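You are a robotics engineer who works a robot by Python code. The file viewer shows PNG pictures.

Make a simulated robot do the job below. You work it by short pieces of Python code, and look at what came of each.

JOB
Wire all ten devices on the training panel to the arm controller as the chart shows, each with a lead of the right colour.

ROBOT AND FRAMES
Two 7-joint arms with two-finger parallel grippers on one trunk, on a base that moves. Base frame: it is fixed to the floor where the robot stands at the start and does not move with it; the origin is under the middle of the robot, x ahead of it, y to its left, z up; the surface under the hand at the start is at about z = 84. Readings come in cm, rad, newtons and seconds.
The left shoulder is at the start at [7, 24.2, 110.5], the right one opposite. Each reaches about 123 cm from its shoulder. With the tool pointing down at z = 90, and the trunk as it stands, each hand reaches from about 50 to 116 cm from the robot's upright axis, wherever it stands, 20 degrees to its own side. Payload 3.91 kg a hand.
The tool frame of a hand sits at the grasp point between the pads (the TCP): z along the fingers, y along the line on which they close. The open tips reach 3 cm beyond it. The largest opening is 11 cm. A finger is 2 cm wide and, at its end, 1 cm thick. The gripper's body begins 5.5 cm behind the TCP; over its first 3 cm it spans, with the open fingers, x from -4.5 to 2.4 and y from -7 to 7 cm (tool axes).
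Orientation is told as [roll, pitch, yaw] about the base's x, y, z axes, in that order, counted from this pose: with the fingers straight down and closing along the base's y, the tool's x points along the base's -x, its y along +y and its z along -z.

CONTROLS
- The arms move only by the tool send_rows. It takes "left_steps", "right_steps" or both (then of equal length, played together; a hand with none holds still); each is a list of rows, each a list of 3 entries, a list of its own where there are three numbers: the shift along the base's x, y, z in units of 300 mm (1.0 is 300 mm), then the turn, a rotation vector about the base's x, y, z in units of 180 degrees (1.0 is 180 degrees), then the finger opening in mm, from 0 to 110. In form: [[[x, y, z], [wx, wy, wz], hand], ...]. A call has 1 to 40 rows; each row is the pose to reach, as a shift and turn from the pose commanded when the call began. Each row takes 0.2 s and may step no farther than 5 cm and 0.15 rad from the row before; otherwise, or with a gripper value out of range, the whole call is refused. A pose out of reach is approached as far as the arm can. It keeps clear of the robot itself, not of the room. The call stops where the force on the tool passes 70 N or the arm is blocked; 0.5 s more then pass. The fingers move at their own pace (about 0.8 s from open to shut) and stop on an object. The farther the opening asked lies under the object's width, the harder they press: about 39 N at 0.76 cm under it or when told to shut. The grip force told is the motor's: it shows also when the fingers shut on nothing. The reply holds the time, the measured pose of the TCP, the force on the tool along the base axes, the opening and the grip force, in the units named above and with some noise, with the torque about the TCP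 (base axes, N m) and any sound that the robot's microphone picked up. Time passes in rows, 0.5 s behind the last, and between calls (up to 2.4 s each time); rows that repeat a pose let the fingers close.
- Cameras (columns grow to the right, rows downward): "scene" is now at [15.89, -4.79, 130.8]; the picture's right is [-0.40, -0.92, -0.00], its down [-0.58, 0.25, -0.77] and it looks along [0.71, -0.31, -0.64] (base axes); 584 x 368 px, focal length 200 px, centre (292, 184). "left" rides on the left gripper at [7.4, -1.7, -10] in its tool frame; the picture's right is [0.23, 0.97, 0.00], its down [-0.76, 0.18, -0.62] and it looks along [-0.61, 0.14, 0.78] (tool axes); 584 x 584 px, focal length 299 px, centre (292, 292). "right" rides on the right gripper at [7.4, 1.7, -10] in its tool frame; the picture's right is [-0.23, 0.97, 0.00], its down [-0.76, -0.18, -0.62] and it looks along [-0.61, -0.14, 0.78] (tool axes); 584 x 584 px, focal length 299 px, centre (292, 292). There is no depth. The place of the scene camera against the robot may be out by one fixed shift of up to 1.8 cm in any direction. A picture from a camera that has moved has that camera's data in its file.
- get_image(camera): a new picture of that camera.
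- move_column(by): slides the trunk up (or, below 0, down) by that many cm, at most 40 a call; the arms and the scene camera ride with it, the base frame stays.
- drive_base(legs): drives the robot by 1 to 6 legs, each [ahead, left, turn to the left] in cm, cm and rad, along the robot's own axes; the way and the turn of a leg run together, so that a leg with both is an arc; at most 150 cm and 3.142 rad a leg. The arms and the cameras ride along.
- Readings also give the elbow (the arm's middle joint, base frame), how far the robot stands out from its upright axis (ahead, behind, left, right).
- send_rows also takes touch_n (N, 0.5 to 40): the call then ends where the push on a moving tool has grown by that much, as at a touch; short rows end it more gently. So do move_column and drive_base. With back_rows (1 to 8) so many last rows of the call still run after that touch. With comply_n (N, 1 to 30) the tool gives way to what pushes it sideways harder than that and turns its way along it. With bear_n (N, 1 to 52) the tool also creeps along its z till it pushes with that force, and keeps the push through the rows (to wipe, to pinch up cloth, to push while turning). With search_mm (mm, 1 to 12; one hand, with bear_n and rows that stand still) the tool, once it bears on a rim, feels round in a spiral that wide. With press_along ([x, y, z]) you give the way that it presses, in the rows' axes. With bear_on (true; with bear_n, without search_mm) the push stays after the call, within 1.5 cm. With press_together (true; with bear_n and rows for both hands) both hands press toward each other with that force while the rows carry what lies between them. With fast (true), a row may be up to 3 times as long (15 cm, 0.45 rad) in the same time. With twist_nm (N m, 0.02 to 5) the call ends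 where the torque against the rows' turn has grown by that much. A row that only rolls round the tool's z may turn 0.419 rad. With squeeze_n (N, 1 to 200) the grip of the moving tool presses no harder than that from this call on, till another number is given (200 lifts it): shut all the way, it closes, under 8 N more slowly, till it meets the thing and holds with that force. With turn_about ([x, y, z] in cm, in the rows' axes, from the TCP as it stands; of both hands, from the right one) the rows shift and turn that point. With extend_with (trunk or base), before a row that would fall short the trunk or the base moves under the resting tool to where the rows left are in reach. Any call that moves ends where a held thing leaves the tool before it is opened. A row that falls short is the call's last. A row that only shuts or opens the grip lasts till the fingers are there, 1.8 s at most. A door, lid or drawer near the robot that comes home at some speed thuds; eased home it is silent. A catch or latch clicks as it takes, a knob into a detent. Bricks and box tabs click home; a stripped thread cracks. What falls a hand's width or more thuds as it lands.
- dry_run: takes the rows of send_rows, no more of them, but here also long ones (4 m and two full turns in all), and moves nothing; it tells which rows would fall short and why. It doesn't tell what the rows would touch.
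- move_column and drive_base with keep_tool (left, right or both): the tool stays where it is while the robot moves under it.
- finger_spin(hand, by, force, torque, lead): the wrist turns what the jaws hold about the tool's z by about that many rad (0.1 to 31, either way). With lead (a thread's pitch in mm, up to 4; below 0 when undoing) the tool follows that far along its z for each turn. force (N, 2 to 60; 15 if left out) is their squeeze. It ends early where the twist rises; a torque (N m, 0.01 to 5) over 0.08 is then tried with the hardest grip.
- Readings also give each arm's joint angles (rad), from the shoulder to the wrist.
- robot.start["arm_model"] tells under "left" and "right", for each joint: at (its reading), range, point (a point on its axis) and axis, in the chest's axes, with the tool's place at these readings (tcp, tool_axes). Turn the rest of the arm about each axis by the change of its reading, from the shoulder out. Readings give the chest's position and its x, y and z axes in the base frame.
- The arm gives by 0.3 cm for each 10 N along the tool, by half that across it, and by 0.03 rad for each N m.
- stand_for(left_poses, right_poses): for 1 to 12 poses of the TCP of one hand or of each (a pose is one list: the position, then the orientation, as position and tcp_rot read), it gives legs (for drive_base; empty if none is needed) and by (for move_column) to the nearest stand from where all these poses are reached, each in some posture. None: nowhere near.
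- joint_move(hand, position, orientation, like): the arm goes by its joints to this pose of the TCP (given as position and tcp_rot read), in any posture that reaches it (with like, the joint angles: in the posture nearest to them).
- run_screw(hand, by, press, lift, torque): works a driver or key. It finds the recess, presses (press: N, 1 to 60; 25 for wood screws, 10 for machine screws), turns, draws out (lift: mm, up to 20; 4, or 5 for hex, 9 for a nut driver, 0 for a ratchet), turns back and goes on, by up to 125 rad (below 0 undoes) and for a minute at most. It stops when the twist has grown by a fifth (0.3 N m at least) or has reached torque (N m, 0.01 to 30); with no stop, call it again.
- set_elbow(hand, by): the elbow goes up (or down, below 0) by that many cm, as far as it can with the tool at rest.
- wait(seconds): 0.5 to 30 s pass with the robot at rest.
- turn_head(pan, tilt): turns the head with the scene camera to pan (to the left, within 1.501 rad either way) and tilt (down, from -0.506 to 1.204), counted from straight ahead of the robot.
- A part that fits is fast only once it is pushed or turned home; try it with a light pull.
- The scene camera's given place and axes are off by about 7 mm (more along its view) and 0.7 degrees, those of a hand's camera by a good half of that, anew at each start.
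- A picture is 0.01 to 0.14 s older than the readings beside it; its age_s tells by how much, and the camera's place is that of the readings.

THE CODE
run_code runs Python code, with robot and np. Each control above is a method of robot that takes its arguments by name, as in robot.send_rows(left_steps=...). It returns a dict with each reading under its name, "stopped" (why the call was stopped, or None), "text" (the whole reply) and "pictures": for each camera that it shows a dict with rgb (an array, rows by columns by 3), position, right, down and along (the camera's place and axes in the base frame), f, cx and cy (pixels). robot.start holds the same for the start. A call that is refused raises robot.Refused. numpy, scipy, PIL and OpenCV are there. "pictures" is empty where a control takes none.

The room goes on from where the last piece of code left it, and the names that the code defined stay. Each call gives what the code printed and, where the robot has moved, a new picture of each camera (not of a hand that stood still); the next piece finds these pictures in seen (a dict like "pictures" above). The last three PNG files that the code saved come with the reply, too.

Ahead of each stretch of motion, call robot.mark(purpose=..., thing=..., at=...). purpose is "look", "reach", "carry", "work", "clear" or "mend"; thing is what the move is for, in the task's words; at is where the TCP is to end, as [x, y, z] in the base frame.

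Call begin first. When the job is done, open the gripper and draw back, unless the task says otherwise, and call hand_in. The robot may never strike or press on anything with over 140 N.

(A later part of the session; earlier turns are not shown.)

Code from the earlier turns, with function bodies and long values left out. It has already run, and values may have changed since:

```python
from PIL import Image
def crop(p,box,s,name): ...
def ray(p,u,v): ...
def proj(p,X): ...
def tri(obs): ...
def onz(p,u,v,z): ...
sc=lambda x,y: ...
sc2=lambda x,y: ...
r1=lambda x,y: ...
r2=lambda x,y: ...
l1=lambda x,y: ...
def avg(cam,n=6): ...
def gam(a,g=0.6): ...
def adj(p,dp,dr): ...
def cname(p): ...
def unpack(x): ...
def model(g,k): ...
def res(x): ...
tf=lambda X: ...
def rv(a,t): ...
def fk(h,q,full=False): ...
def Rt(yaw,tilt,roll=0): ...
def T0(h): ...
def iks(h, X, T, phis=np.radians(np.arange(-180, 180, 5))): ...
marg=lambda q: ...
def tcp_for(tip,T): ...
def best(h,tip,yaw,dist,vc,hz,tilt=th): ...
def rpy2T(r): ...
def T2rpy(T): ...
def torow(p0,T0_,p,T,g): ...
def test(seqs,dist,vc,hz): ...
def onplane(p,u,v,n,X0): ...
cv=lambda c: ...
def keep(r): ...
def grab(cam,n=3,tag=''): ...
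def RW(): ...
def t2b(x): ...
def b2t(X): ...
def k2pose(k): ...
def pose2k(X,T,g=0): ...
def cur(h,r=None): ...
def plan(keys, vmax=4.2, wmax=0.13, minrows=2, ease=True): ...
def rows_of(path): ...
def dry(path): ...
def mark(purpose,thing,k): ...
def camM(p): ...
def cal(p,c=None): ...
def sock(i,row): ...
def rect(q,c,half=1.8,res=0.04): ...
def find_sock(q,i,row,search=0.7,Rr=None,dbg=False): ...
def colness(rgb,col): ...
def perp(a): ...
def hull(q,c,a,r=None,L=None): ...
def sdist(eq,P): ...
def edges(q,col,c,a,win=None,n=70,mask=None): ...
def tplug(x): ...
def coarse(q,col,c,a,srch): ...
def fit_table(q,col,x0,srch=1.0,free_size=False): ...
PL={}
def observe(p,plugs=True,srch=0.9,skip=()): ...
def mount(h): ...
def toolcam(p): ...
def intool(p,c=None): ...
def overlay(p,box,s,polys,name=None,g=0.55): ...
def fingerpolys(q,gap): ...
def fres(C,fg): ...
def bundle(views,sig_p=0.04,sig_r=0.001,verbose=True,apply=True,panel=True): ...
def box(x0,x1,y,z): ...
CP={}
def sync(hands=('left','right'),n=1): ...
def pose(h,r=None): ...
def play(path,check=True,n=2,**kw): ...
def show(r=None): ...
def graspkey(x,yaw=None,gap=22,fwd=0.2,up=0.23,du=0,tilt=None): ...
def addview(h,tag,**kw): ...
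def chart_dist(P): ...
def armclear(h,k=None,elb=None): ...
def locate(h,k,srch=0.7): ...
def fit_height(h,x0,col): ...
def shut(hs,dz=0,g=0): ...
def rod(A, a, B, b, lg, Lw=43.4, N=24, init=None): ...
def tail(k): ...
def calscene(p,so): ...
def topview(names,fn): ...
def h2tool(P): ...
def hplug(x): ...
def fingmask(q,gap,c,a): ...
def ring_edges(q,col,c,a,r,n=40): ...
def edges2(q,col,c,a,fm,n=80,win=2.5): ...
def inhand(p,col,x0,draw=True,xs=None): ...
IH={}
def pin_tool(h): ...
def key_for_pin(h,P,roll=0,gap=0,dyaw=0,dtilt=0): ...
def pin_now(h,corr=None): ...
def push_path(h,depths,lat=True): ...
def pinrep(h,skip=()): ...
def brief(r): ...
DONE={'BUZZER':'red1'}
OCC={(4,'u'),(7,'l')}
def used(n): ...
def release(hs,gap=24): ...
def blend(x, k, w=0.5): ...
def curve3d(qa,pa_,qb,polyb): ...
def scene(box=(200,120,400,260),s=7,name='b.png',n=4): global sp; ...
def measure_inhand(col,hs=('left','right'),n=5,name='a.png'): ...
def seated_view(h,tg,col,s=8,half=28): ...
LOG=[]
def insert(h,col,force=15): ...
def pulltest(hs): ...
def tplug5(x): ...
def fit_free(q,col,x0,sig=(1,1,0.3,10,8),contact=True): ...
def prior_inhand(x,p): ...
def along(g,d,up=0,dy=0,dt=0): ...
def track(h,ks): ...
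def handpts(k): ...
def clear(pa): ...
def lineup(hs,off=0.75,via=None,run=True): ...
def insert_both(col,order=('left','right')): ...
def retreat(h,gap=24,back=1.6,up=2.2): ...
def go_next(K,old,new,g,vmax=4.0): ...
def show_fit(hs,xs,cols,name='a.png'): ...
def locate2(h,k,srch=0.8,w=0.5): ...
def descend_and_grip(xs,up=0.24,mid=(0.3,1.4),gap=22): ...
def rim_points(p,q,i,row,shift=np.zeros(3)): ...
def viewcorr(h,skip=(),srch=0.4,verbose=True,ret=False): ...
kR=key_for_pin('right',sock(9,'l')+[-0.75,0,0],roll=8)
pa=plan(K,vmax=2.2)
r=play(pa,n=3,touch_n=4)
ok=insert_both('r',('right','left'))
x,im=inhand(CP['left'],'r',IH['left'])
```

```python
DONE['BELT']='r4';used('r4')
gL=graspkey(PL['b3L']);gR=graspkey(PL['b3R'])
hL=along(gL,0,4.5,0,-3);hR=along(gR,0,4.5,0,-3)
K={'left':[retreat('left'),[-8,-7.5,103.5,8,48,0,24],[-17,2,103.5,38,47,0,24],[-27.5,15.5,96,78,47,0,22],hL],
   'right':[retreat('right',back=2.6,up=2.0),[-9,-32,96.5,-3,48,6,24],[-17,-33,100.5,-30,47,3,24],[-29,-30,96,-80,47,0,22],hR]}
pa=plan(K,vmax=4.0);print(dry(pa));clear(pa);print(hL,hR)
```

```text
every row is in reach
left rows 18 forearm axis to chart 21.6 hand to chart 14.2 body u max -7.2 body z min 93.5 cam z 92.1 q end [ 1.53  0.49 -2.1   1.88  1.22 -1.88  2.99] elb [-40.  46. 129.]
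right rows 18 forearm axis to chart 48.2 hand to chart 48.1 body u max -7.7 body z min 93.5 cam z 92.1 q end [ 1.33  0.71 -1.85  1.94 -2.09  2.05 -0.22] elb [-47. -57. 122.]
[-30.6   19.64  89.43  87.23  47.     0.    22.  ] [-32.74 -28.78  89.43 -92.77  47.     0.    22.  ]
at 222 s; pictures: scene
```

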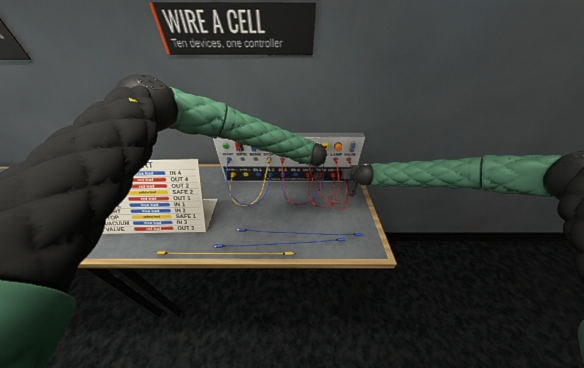

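```python
K2={'left':K['left']+[gL],'right':K['right']+[gR]}
pa2=plan(K2,vmax=4.0);t=dry(pa2);print(t);clear(pa2)
print([ (j['range']) for j in robot.start['arm_model']['left']['joints']] if 'joints' in robot.start['arm_model']['left'] else robot.start['arm_model']['left'].keys())
if 'every row' in t:
    go_next(K,'red lead, BELT and OUT4','blue lead for BEAM',gL)
    xL=locate2('left','b3L',0.8,w=0.7);xR=locate2('right','b3R',0.8,w=0.7);print(xL,xR)
    show_fit(['left','right'],[xL,xR],'b')
    scene((210,120,410,270),6)
```

```text
every row is in reach
left rows 19 forearm axis to chart 20.2 hand to chart 14.2 body u max -7.2 body z min 88.6 cam z 86.8 q end [ 1.47  0.45 -2.14  1.81  1.18 -1.88  3.01] elb [-39.  44. 126.]
right rows 19 forearm axis to chart 47.0 hand to chart 47.9 body u max -7.8 body z min 88.6 cam z 86.8 q end [ 1.29  0.67 -1.89  1.87 -2.13  2.04 -0.21] elb [-46. -55. 119.]
dict_keys(['at', 'range', 'point', 'axis', 'slides', 'tcp', 'tool_axes'])

t 227.9 stopped None
left [-30.62  19.63  89.54  87.29  46.93   0.05] gap 2.25 grip 0.0 F [ 0.48 -0.15  0.9 ] q [ 1.52  0.49 -2.09  1.87  1.21 -1.89  2.99] elb [-41.  46. 130.]
right [-32.65 -28.78  89.71 -92.86  47.3   -0.08] gap 2.24 grip 0.0 F [0.53 0.61 0.  ] q [ 1.52  0.64 -2.1   1.94 -1.95  1.89 -0.13] elb [-45. -55. 130.]
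arm clear 22.22863540052483
b3L seen [-30.75  19.28  84.76  87.55   1.38] shift [-0.14 -0.17  0.05  0.31] 87 0.61
b3R seen [-32.74 -28.49  84.76 -92.39   1.82] shift [-0.01  0.09  0.05  0.37] 97 0.65
[-30.75  19.4   84.7   87.55] [-32.74 -28.56  84.7  -92.39]
at 228 s; pictures: scene, right, left, a.png, b.png
```

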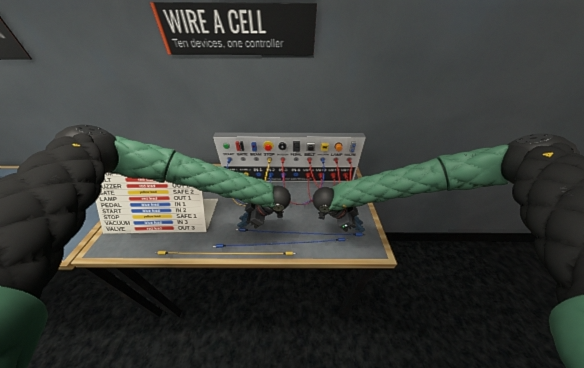

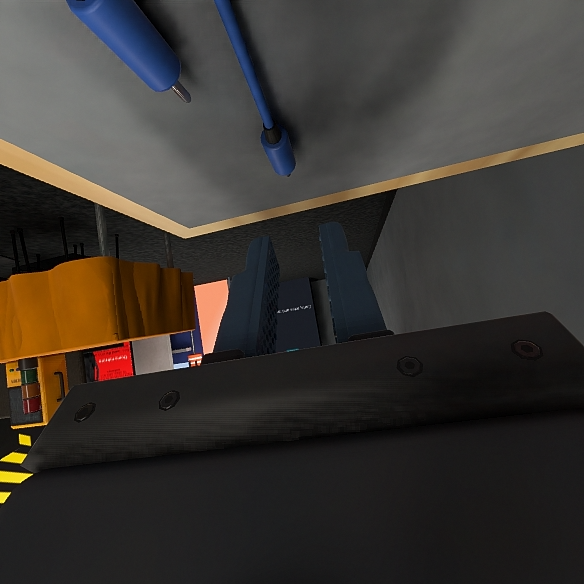

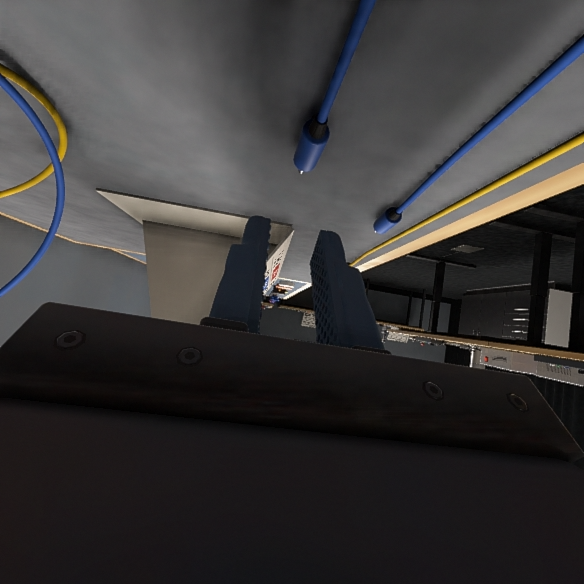

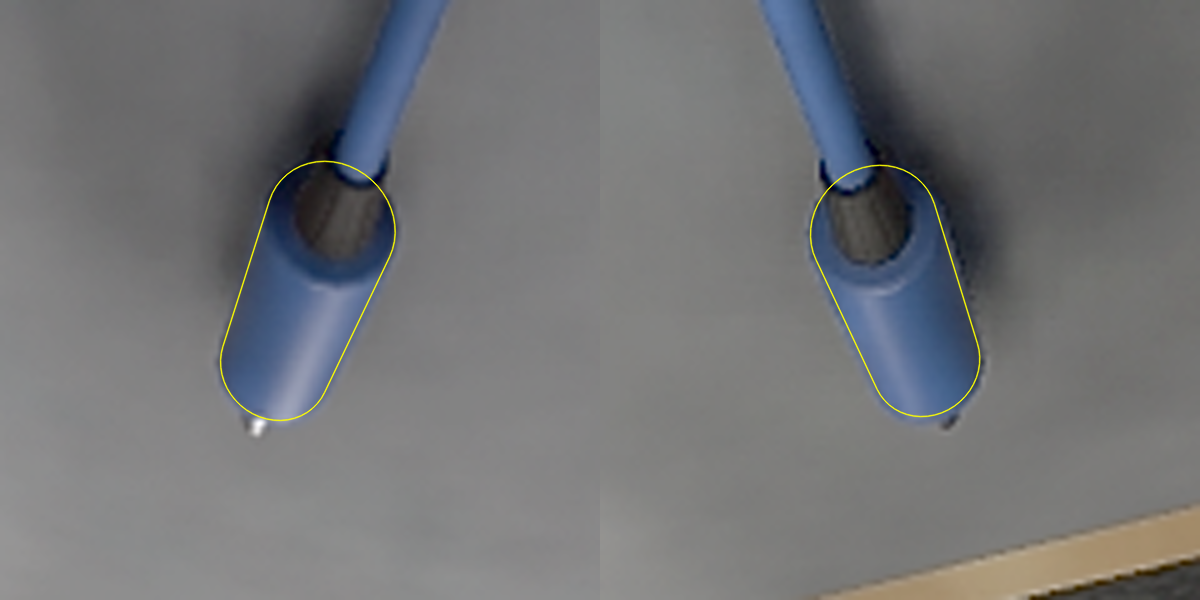

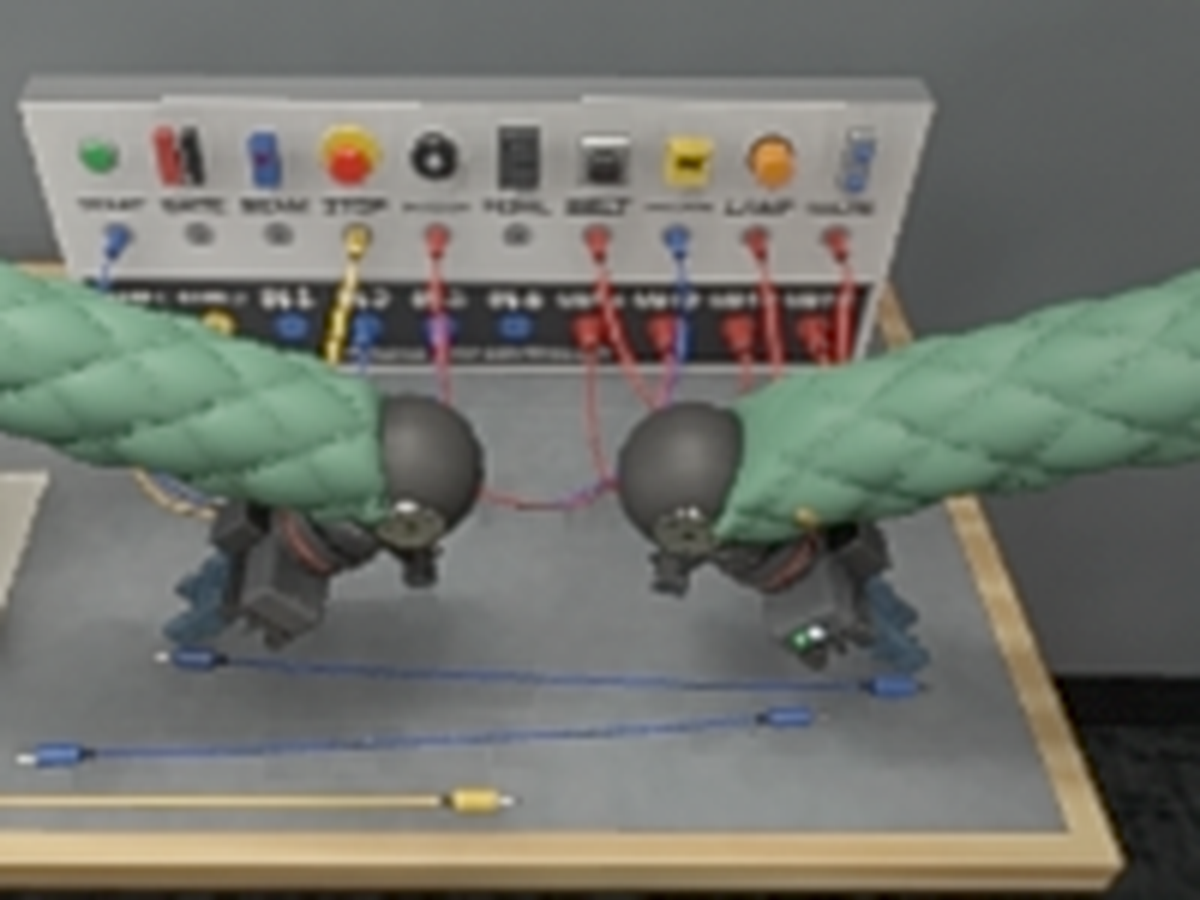

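```python
ok=descend_and_grip({'left':xL,'right':xR});print(ok);show()
```

```text
tip-target {'left': array([ 0.14, -0.03,  0.04]), 'right': array([-0.09, -0.19, -0.11])}
{'left': (1.14, array([-0.02, -0.54, -0.1 ]), array([-0.22,  0.  , -0.1 ,  0.  , -0.02])), 'right': (1.15, array([0.08, 0.98, 0.5 ]), array([-0.13,  0.  , -0.14,  0.  ,  0.02]))}
True
t 231.3 stopped None
left [-30.57  19.62  84.8   87.75  50.02   0.1 ] gap 1.14 grip 38.7 F [-0.02 -0.54 -0.1 ] q [ 1.46  0.44 -2.13  1.8   1.18 -1.88  3.02] elb [-41.  44. 127.]
right [-32.9  -28.68  84.85 -92.6   49.98  -0.33] gap 1.15 grip 39.0 F [0.08 0.98 0.5 ] q [ 1.46  0.59 -2.13  1.86 -2.    1.88 -0.12] elb [-44. -52. 127.]
at 231 s; pictures: scene, right, left
```

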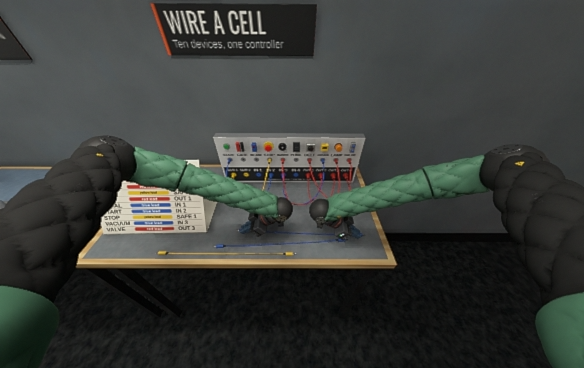

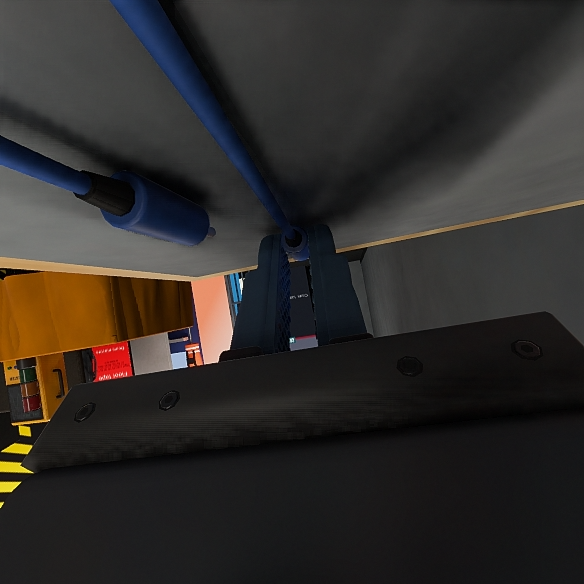

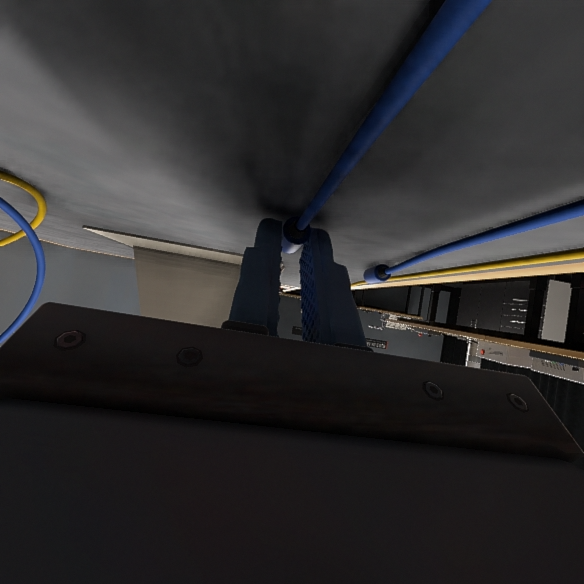

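```python
TG={'left':(2,'u'),'right':(5,'l')};ROLL={'left':6,'right':0}
K={'left':[cur('left')+[0,-0.2,2.5,0,0,0,0],[-27,19,97,60,48,0,0],[-16,17,102,20,49,4,0],[-6.5,cv(2),99.6,0,49,6,0]],
   'right':[cur('right')+[0,0.2,2.5,0,0,0,0],[-28,-22.5,97,-60,48,0,0],[-16,-9,101.5,-20,49,0,0],[-6.5,cv(5),95.5,0,49,0,0]]}
pa=plan(K,vmax=4.0);print(dry(pa));clear(pa)
print([round(float(np.linalg.norm(a[:3]-b[:3])),1) for a,b in zip(pa['left'],pa['right'])])
```

```text
every row is in reach
left rows 16 forearm axis to chart 18.7 hand to chart 13.3 body u max -11.3 body z min 90.5 cam z 88.7 q end [ 1.83  0.55 -2.32  1.83  0.58 -0.96  1.79] elb [-42.  50. 143.]
right rows 16 forearm axis to chart 37.9 hand to chart 31.9 body u max -11.3 body z min 90.5 cam z 88.8 q end [ 1.7   0.38 -2.21  1.72 -2.58  1.   -1.23] elb [-38. -42. 138.]
[48.0, 46.9, 45.6, 44.4, 43.0, 41.4, 39.2, 36.6, 33.7, 30.8, 27.9, 25.2, 22.8, 20.9, 19.9, 19.5]
at 231 s; pictures: scene
```

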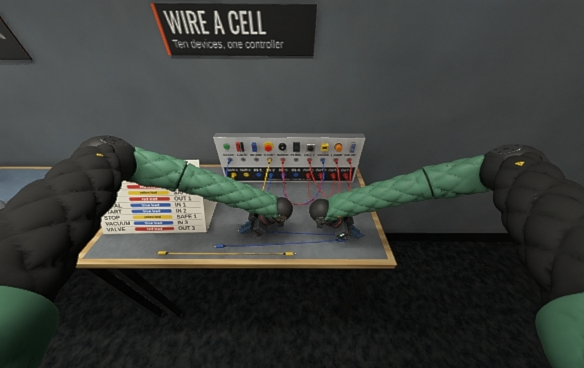

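```python
ROLL={'left':0,'right':0}
K['left'][2][5]=0;K['left'][3][5]=0
pa=plan(K,vmax=4.0);clear(pa)
mark('carry','blue lead, plugs to BEAM and IN4',key_for_pin('left',sock(2,'u')+[-0.75,0,0]))
r=play(pa,n=3);print(brief(r));show()
measure_inhand('b')
scene((210,120,410,270),6)
```

```text
left rows 16 forearm axis to chart 17.7 hand to chart 12.8 body u max -11.3 body z min 90.5 cam z 88.7 q end [ 1.82  0.59 -2.3   1.83  0.55 -0.89  1.85] elb [-43.  52. 143.]
right rows 16 forearm axis to chart 37.9 hand to chart 31.9 body u max -11.3 body z min 90.5 cam z 88.8 q end [ 1.7   0.38 -2.21  1.72 -2.58  1.   -1.23] elb [-38. -42. 138.]

t 235.5 stopped None
left [-6.65 15.8  99.75 -0.43 48.82 -0.37] gap 1.14 grip 39.1 F [ 0.16 -0.16 -0.3 ] q [ 1.74  0.65 -2.17  1.84  0.53 -0.93  1.75] elb [-46.  54. 139.]
right [-6.23 -2.92 95.39  0.35 49.04  0.01] gap 1.15 grip 38.8 F [ 0.32  0.01 -0.2 ] q [ 1.7   0.38 -2.21  1.73 -2.59  1.   -1.23] elb [-39. -42. 139.]
left inhand [-0.23 -0.01 -0.23  0.44  2.08] prior [-0.22  0.   -0.1   0.   -0.02] bias 0.11 rs 0.37 n 38 29 rms 0.50 pin tip [ 2.37  0.01 -0.14]
right inhand [-0.14 -0.02 -0.15 -0.73  2.09] prior [-0.13  0.   -0.14  0.    0.02] bias 0.24 rs 0.38 n 34 28 rms 0.50 pin tip [ 2.46 -0.05 -0.06]
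at 236 s; pictures: scene, right, left, a.png, b.png
```

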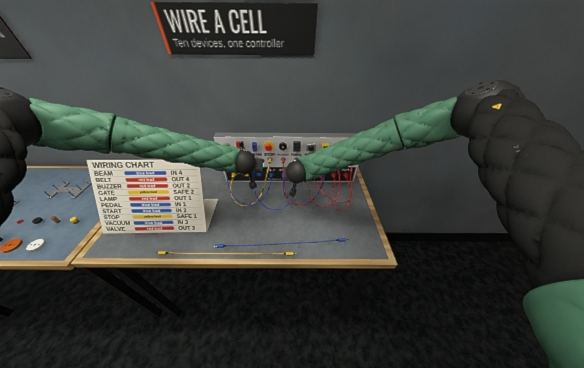

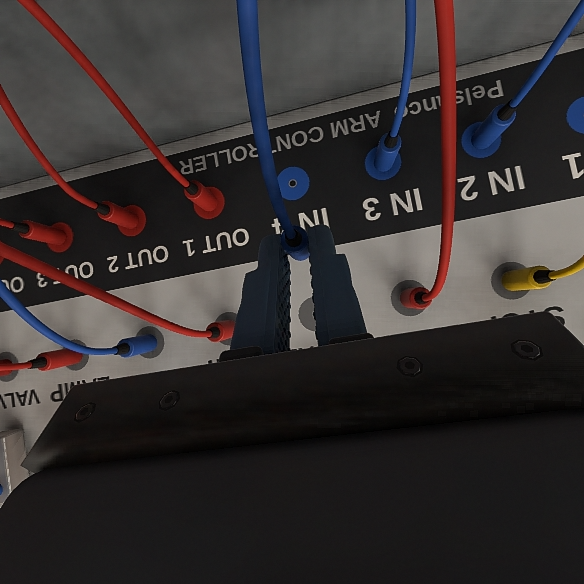

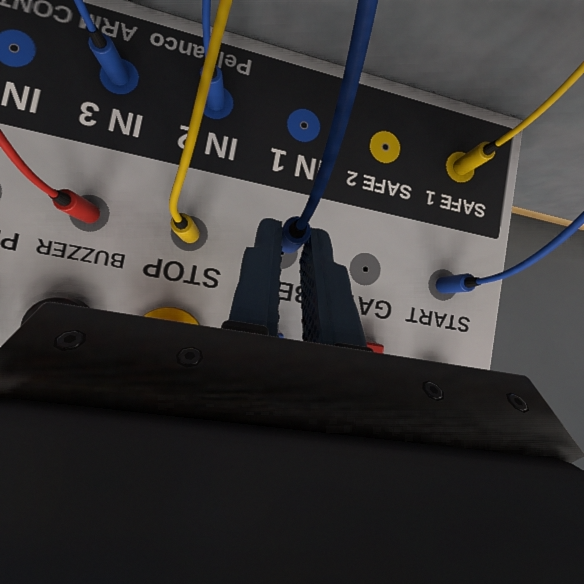

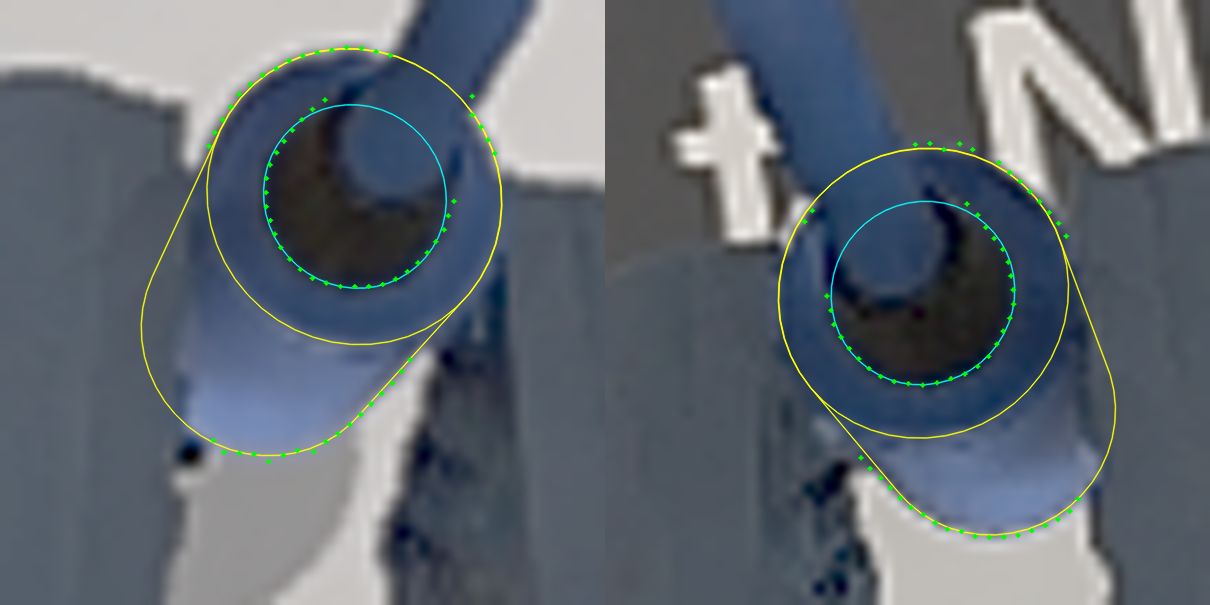

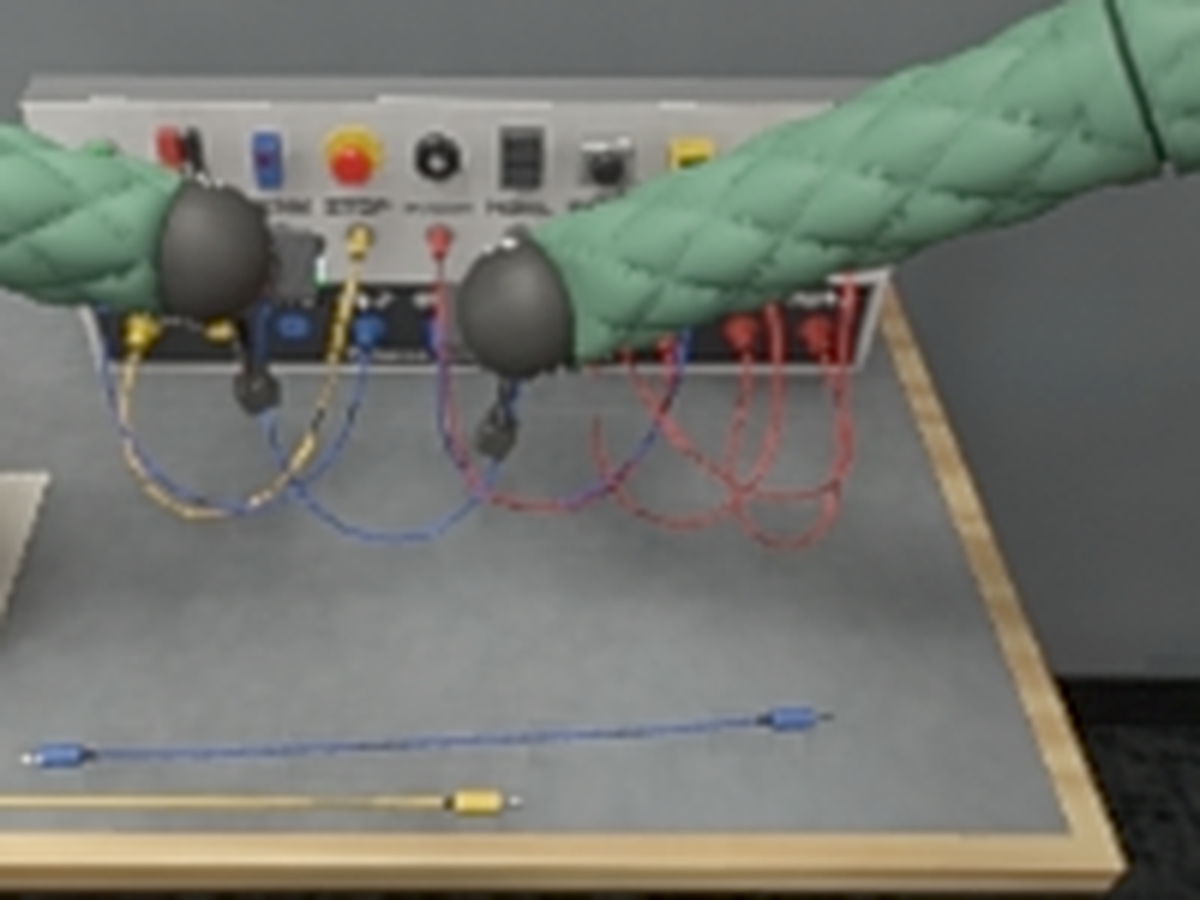

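```python
pa=lineup(['left','right'],run=False)
r=play(pa,n=3,touch_n=4);print(brief(r))
e={h:pinrep(h,OCC) for h in('left','right')}
scene((210,120,410,270),6)
```

```text
left (2, 'u') pin-socket [-0.77  0.01 -0.03] axis [1.   0.   0.01] F [-1.35 -0.69 -0.5 ] gap 1.14 corr [0.12 0.08 0.03]
right (5, 'l') pin-socket [-0.74 -0.06  0.05] axis [1.   0.   0.01] F [-0.5  -0.07  0.3 ] gap 1.15 corr [-0.07 -0.08 -0.02]
at 239 s; pictures: scene, right, left, b.png
```

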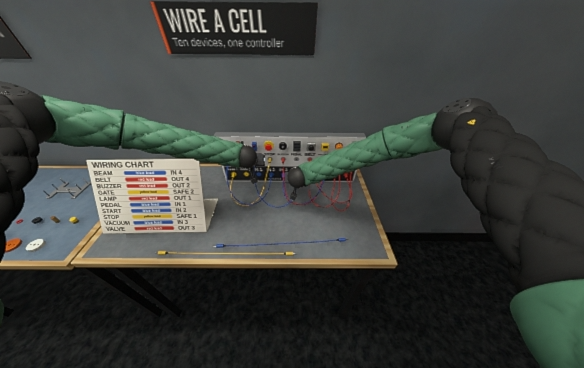

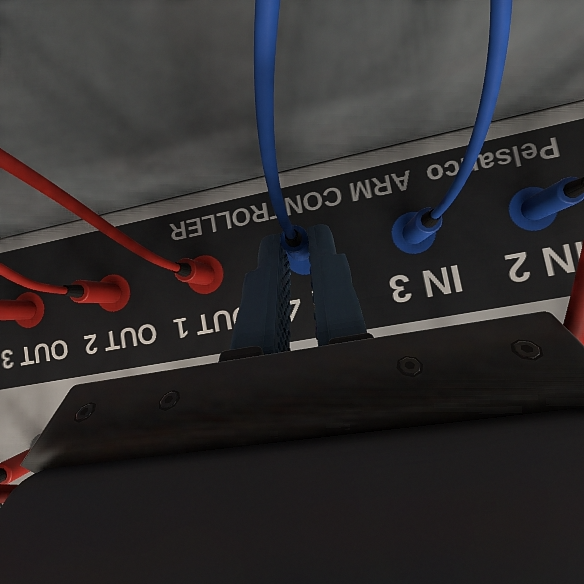

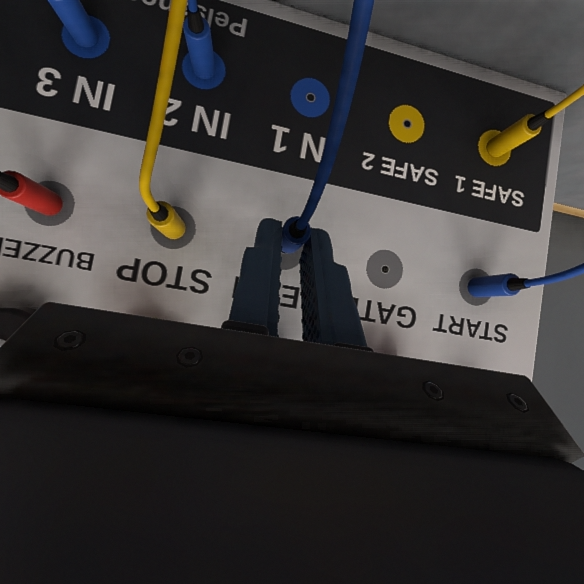

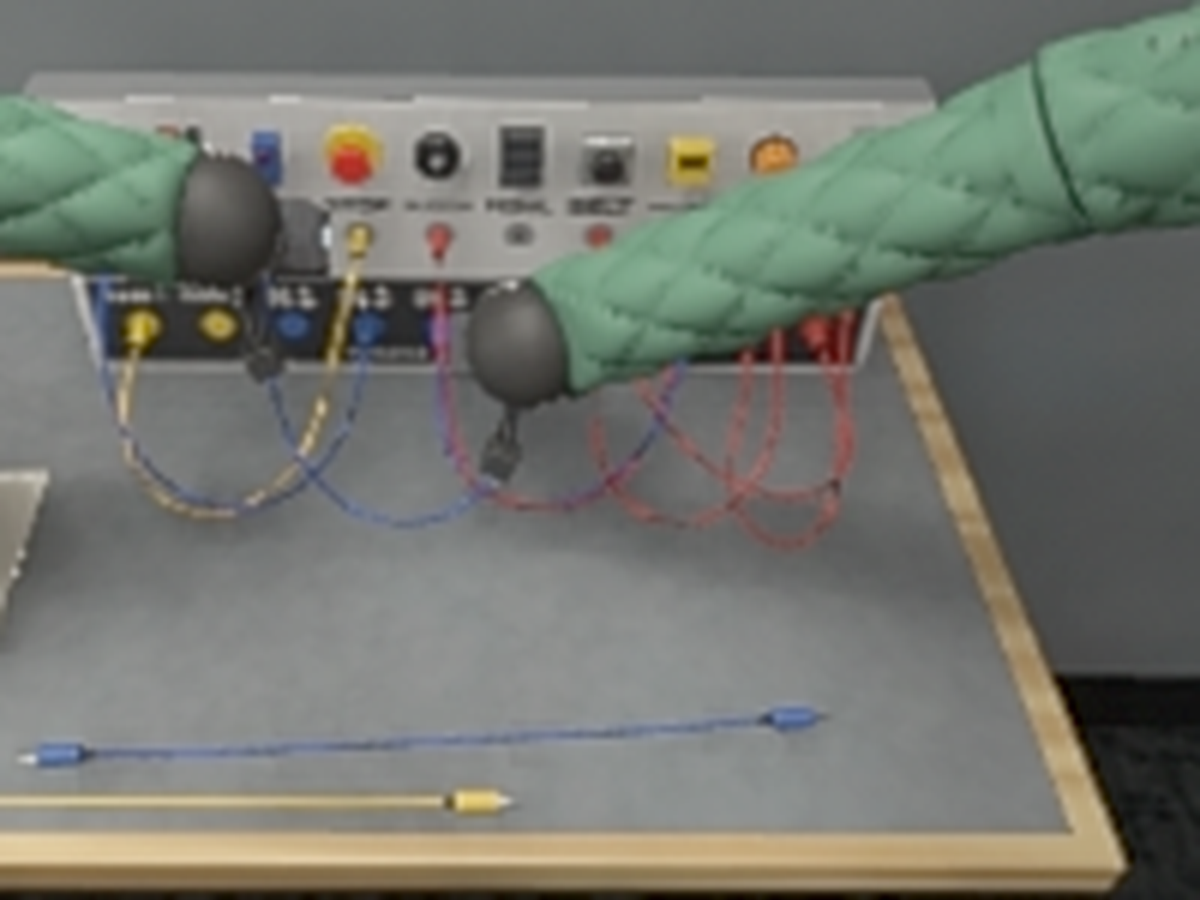

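```python
ok=insert_both('b',('right','left'));print(ok);show()
scene((210,120,410,270),6)
```

```text
right (5, 'l') pin-socket [-0.74 -0.06  0.05] axis [1.   0.   0.01] F [-0.5  -0.07  0.3 ] gap 1.15 corr [-0.07 -0.08 -0.02]
heard: snap | stopped in row 10 (right hand): the force on the tool changed by as much as was asked; the comma
right (5, 'l') pin-socket [1.09 0.01 0.07] axis [1.   0.   0.01] F [-0.94  1.47  0.2 ] gap 1.15 corr [ 0.01 -0.07 -0.07]
left (2, 'u') pin-socket [-0.77  0.01 -0.06] axis [1.   0.   0.01] F [ 0.5   0.39 -0.5 ] gap 1.14 corr [0.13 0.08 0.03]
heard: snap | stopped in row 10 (left hand): the force on the tool changed by as much as was asked; the comman
left (2, 'u') pin-socket [1.1  0.02 0.08] axis [1.   0.   0.01] F [-3.11  0.71  1.7 ] gap 1.14 corr [ 0.06 -0.01  0.02]
pull: stopped in row 2 (right hand): the force on the tool changed by as much as was asked; the commanded pose now l
   right moved 0.00 F [ 2.16  1.4  -0.5 ]
   left moved -0.00 F [ 1.62 -0.7  -0.3 ]
right (5, 'l') pin-socket [1.08 0.01 0.07] axis [1.   0.01 0.01] F [ 2.16  1.4  -0.5 ] gap 1.15 corr [ 0.07 -0.01 -0.  ]
left (2, 'u') pin-socket [1.09 0.02 0.08] axis [1.   0.   0.01] F [ 1.62 -0.7  -0.3 ] gap 1.14 corr [0.06 0.02 0.04]
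True
t 245.0 stopped stopped in row 2 (right hand): the force on the tool changed by as much as was asked; the commanded pose now lies on the row's line, as far along as the tool got
left [-1.23 15.98 99.19 -0.31 48.78  0.05] gap 1.14 grip 38.4 F [ 1.62 -0.7  -0.3 ] q [ 1.72  0.59 -2.17  1.71  0.58 -0.86  1.7 ] elb [-44.  52. 140.]
right [-1.35 -3.16 89.68  1.04 48.51  0.31] gap 1.15 grip 39.1 F [ 2.16  1.4  -0.5 ] q [ 1.62  0.33 -2.23  1.55 -2.61  0.88 -1.25] elb [-38. -39. 135.]
EXTRA {'stopped in row 2 (right hand)': "the force on the tool changed by as much as was asked; the commanded pose now lies on the row's line, as far along as the tool got"}
at 245 s; pictures: scene, right, left, b.png
```

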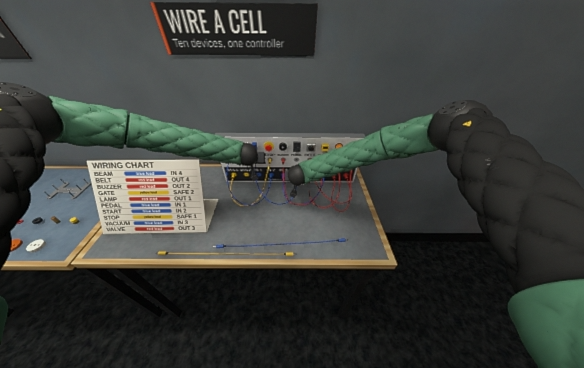

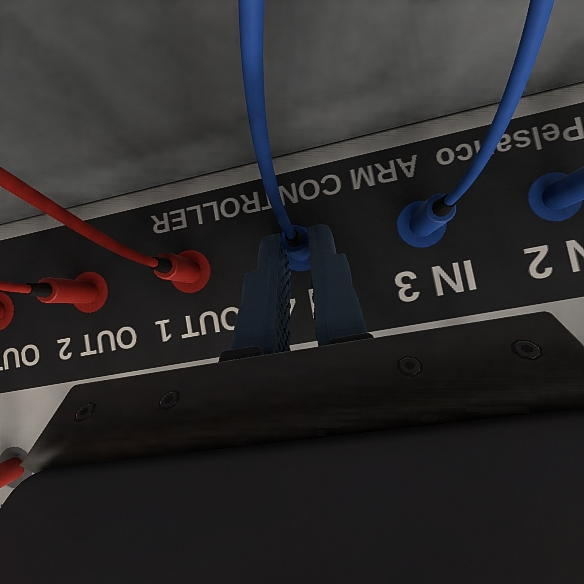

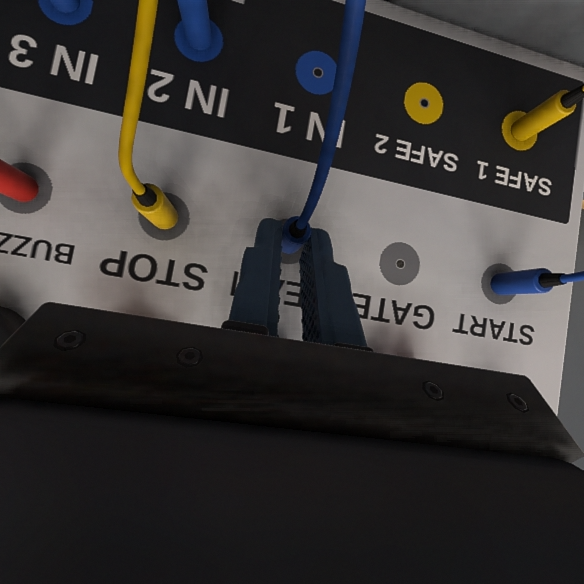

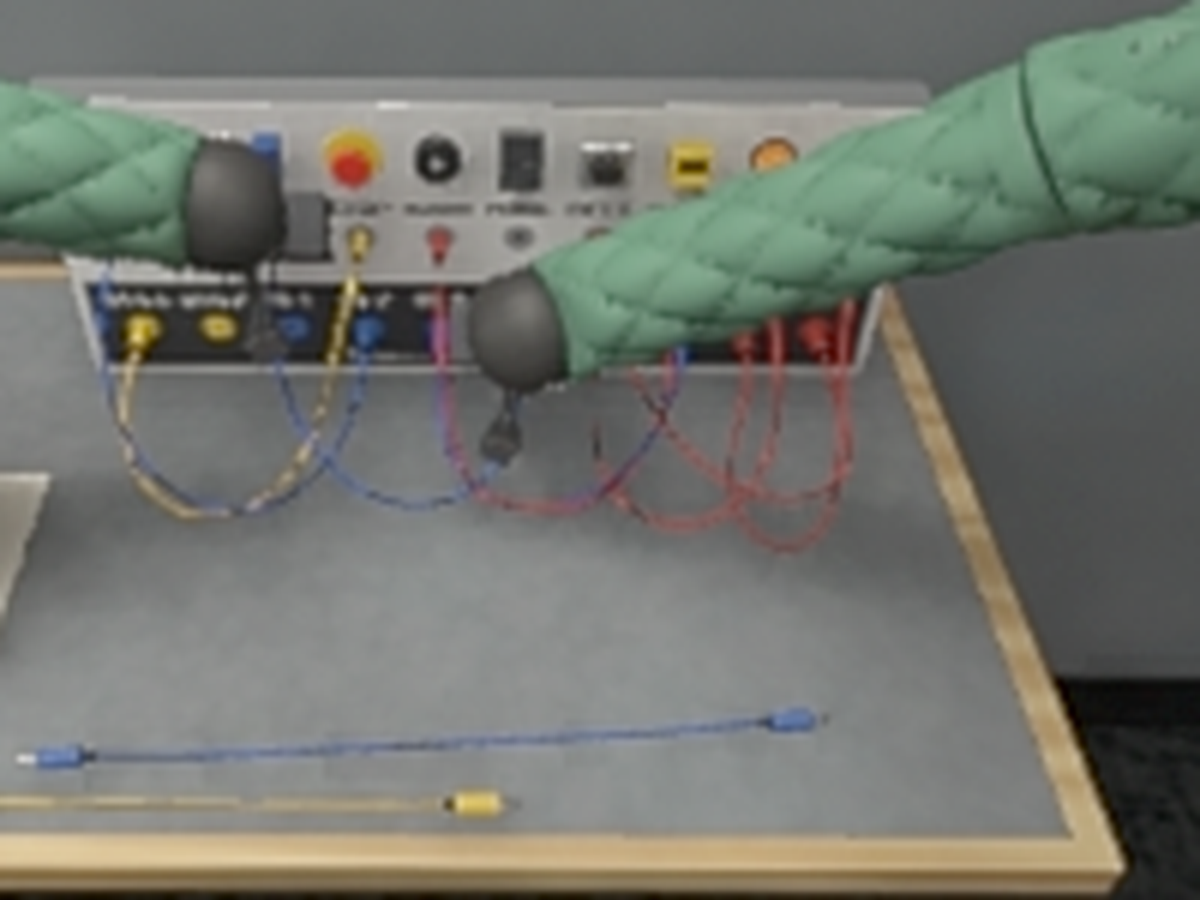

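```python
DONE['BEAM']='b3';used('b3')
gL=graspkey(PL['b4L']);gR=graspkey(PL['b4R'])
hL=along(gL,0,4.5,0,-3);hR=along(gR,0,4.5,0,-3)
K={'left':[retreat('left'),[-7,16.3,103,0,48,0,24],[-13,17.5,104.5,12,48,0,24],[-23,21,103.5,45,47,0,24],[-34.5,25.5,96,82,47,0,22],hL],
   'right':[retreat('right',back=1.8,up=2.2),[-6,-3.2,96,0,48,0,24],[-11,-4.5,101,-8,48,0,24],[-21,-11,102,-40,47,0,24],[-32,-19.5,96,-76,47,0,22],hR]}
K2={'left':K['left']+[gL],'right':K['right']+[gR]}
pa2=plan(K2,vmax=4.0);t=dry(pa2);print(t);clear(pa2)
print(robot.start['arm_model']['left']['range'])
```

```text
left hand would fall short: row 17, 18, 19 (row 17: joint 6, 7 at its end (1 is at the shoulder); short by 2.3 cm and 0.035 rad; another posture of the arm reaches the last pose; with extend_with the robot looks for a place from which the rows are in reach)
left rows 19 forearm axis to chart 16.1 hand to chart 8.3 body u max -7.1 body z min 88.6 cam z 86.8 q end [ 1.4   0.63 -2.07  1.97  1.14 -1.96  3.11] elb [-44.  53. 123.]
right rows 19 forearm axis to chart 37.9 hand to chart 31.7 body u max -7.3 body z min 88.6 cam z 86.8 q end [ 1.46  0.48 -2.14  1.91 -1.97  1.89 -0.06] elb [-40. -46. 126.]
[[-1.15192, 2.96706], [-0.40143, 2.56563], [-2.56563, 2.56563], [0.03491, 2.51327], [-2.86234, 2.86234], [-2.00713, 2.00713], [-3.00197, 3.00197]]
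at 245 s; pictures: scene
```

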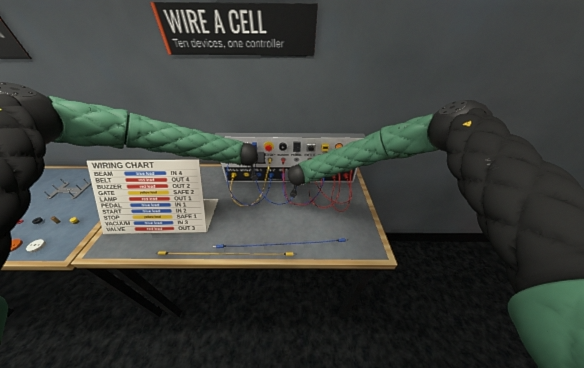

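```python
for key in('b4L','y2L'):
  for yaw in(88,85,82,78,74,70):
    g=graspkey(PL[key],yaw=yaw);hv=along(g,0,4.5,0,-3)
    ks=K['left'][:4]+[[g[0]+3,g[1]-2,96,yaw-10,47,0,22],hv,g]
    pa=plan({'left':ks},vmax=4.0);t=dry(pa)
    print(key,yaw,t[:150],track('left',pa['left'])[-1][0])
```

```text
b4L 88 every row is in reach [ 1.41  0.63 -2.1   2.    1.07 -1.95  3.06]
b4L 85 every row is in reach [ 1.41  0.63 -2.11  2.02  1.04 -1.95  3.03]
b4L 82 every row is in reach [ 1.42  0.63 -2.13  2.03  1.   -1.94  3.  ]
b4L 78 every row is in reach [ 1.43  0.63 -2.15  2.06  0.95 -1.93  2.96]
b4L 74 every row is in reach [ 1.44  0.63 -2.17  2.08  0.9  -1.91  2.92]
b4L 70 every row is in reach [ 1.44  0.63 -2.19  2.1   0.85 -1.9   2.88]
y2L 88 every row is in reach [ 1.51  0.99 -2.27  2.08  0.83 -1.79  2.84]
y2L 85 every row is in reach [ 1.52  1.   -2.28  2.1   0.79 -1.78  2.81]
y2L 82 every row is in reach [ 1.53  1.   -2.3   2.11  0.75 -1.77  2.78]
y2L 78 every row is in reach [ 1.54  1.01 -2.32  2.13  0.69 -1.75  2.75]
y2L 74 every row is in reach [ 1.54  1.02 -2.34  2.15  0.63 -1.73  2.71]
y2L 70 every row is in reach [ 1.55  1.04 -2.36  2.17  0.58 -1.71  2.66]
at 245 s; pictures: scene
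```

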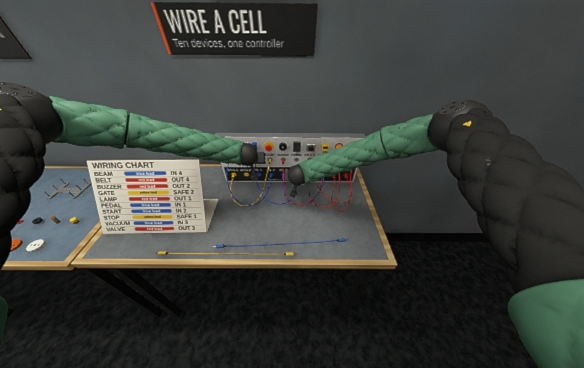

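```python
gL=graspkey(PL['b4L'],yaw=85,gap=24);hL=along(gL,0,4.5,0,-3)
K['left']=K['left'][:4]+[[-34.5,25.5,96,75,47,0,24],hL]
pa2=plan({'left':K['left']+[gL],'right':K['right']+[gR]},vmax=4.0);t=dry(pa2);print(t);clear(pa2)
if 'every row' in t:
    go_next(K,'blue lead, BEAM and IN4','blue lead for PEDAL',gL)
    xL=locate2('left','b4L',0.8,w=0.7);xR=locate2('right','b4R',0.8,w=0.7);print(xL,xR)
    show_fit(['left','right'],[xL,xR],'b')
    scene((210,120,410,270),6)
```

```text
every row is in reach
left rows 18 forearm axis to chart 16.1 hand to chart 8.5 body u max -7.1 body z min 88.6 cam z 86.8 q end [ 1.41  0.63 -2.11  2.02  1.04 -1.95  3.03] elb [-44.  53. 124.]
right rows 18 forearm axis to chart 37.9 hand to chart 31.7 body u max -7.4 body z min 88.6 cam z 86.8 q end [ 1.46  0.48 -2.14  1.91 -1.97  1.89 -0.06] elb [-40. -46. 126.]

t 250.4 stopped None
left [-37.53  26.76  89.58  84.91  46.94   0.14] gap 2.36 grip 0.0 F [-0.53 -0.61 -0.2 ] q [ 1.45  0.67 -2.06  2.07  1.06 -1.95  3.  ] elb [-46.  55. 128.]
right [-35.03 -21.24  89.61 -86.67  46.84   0.17] gap 2.23 grip 0.2 F [ 0.16 -0.16 -0.5 ] q [ 1.55  0.5  -2.16  1.97 -1.91  1.85 -0.06] elb [-41. -47. 132.]
arm clear 23.949213838516766
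b4L seen [-38.    26.85  84.75  93.83   1.4 ] shift [-0.2   0.05  0.05  0.46] 88 0.61
b4R seen [-35.2  -20.85  84.74 -86.22   1.61] shift [-0.09  0.21  0.04  0.42] 99 0.65
[-38.    26.81  84.7   93.83] [-35.19 -21.    84.7  -86.22]
at 250 s; pictures: scene, right, left, a.png, b.png
```

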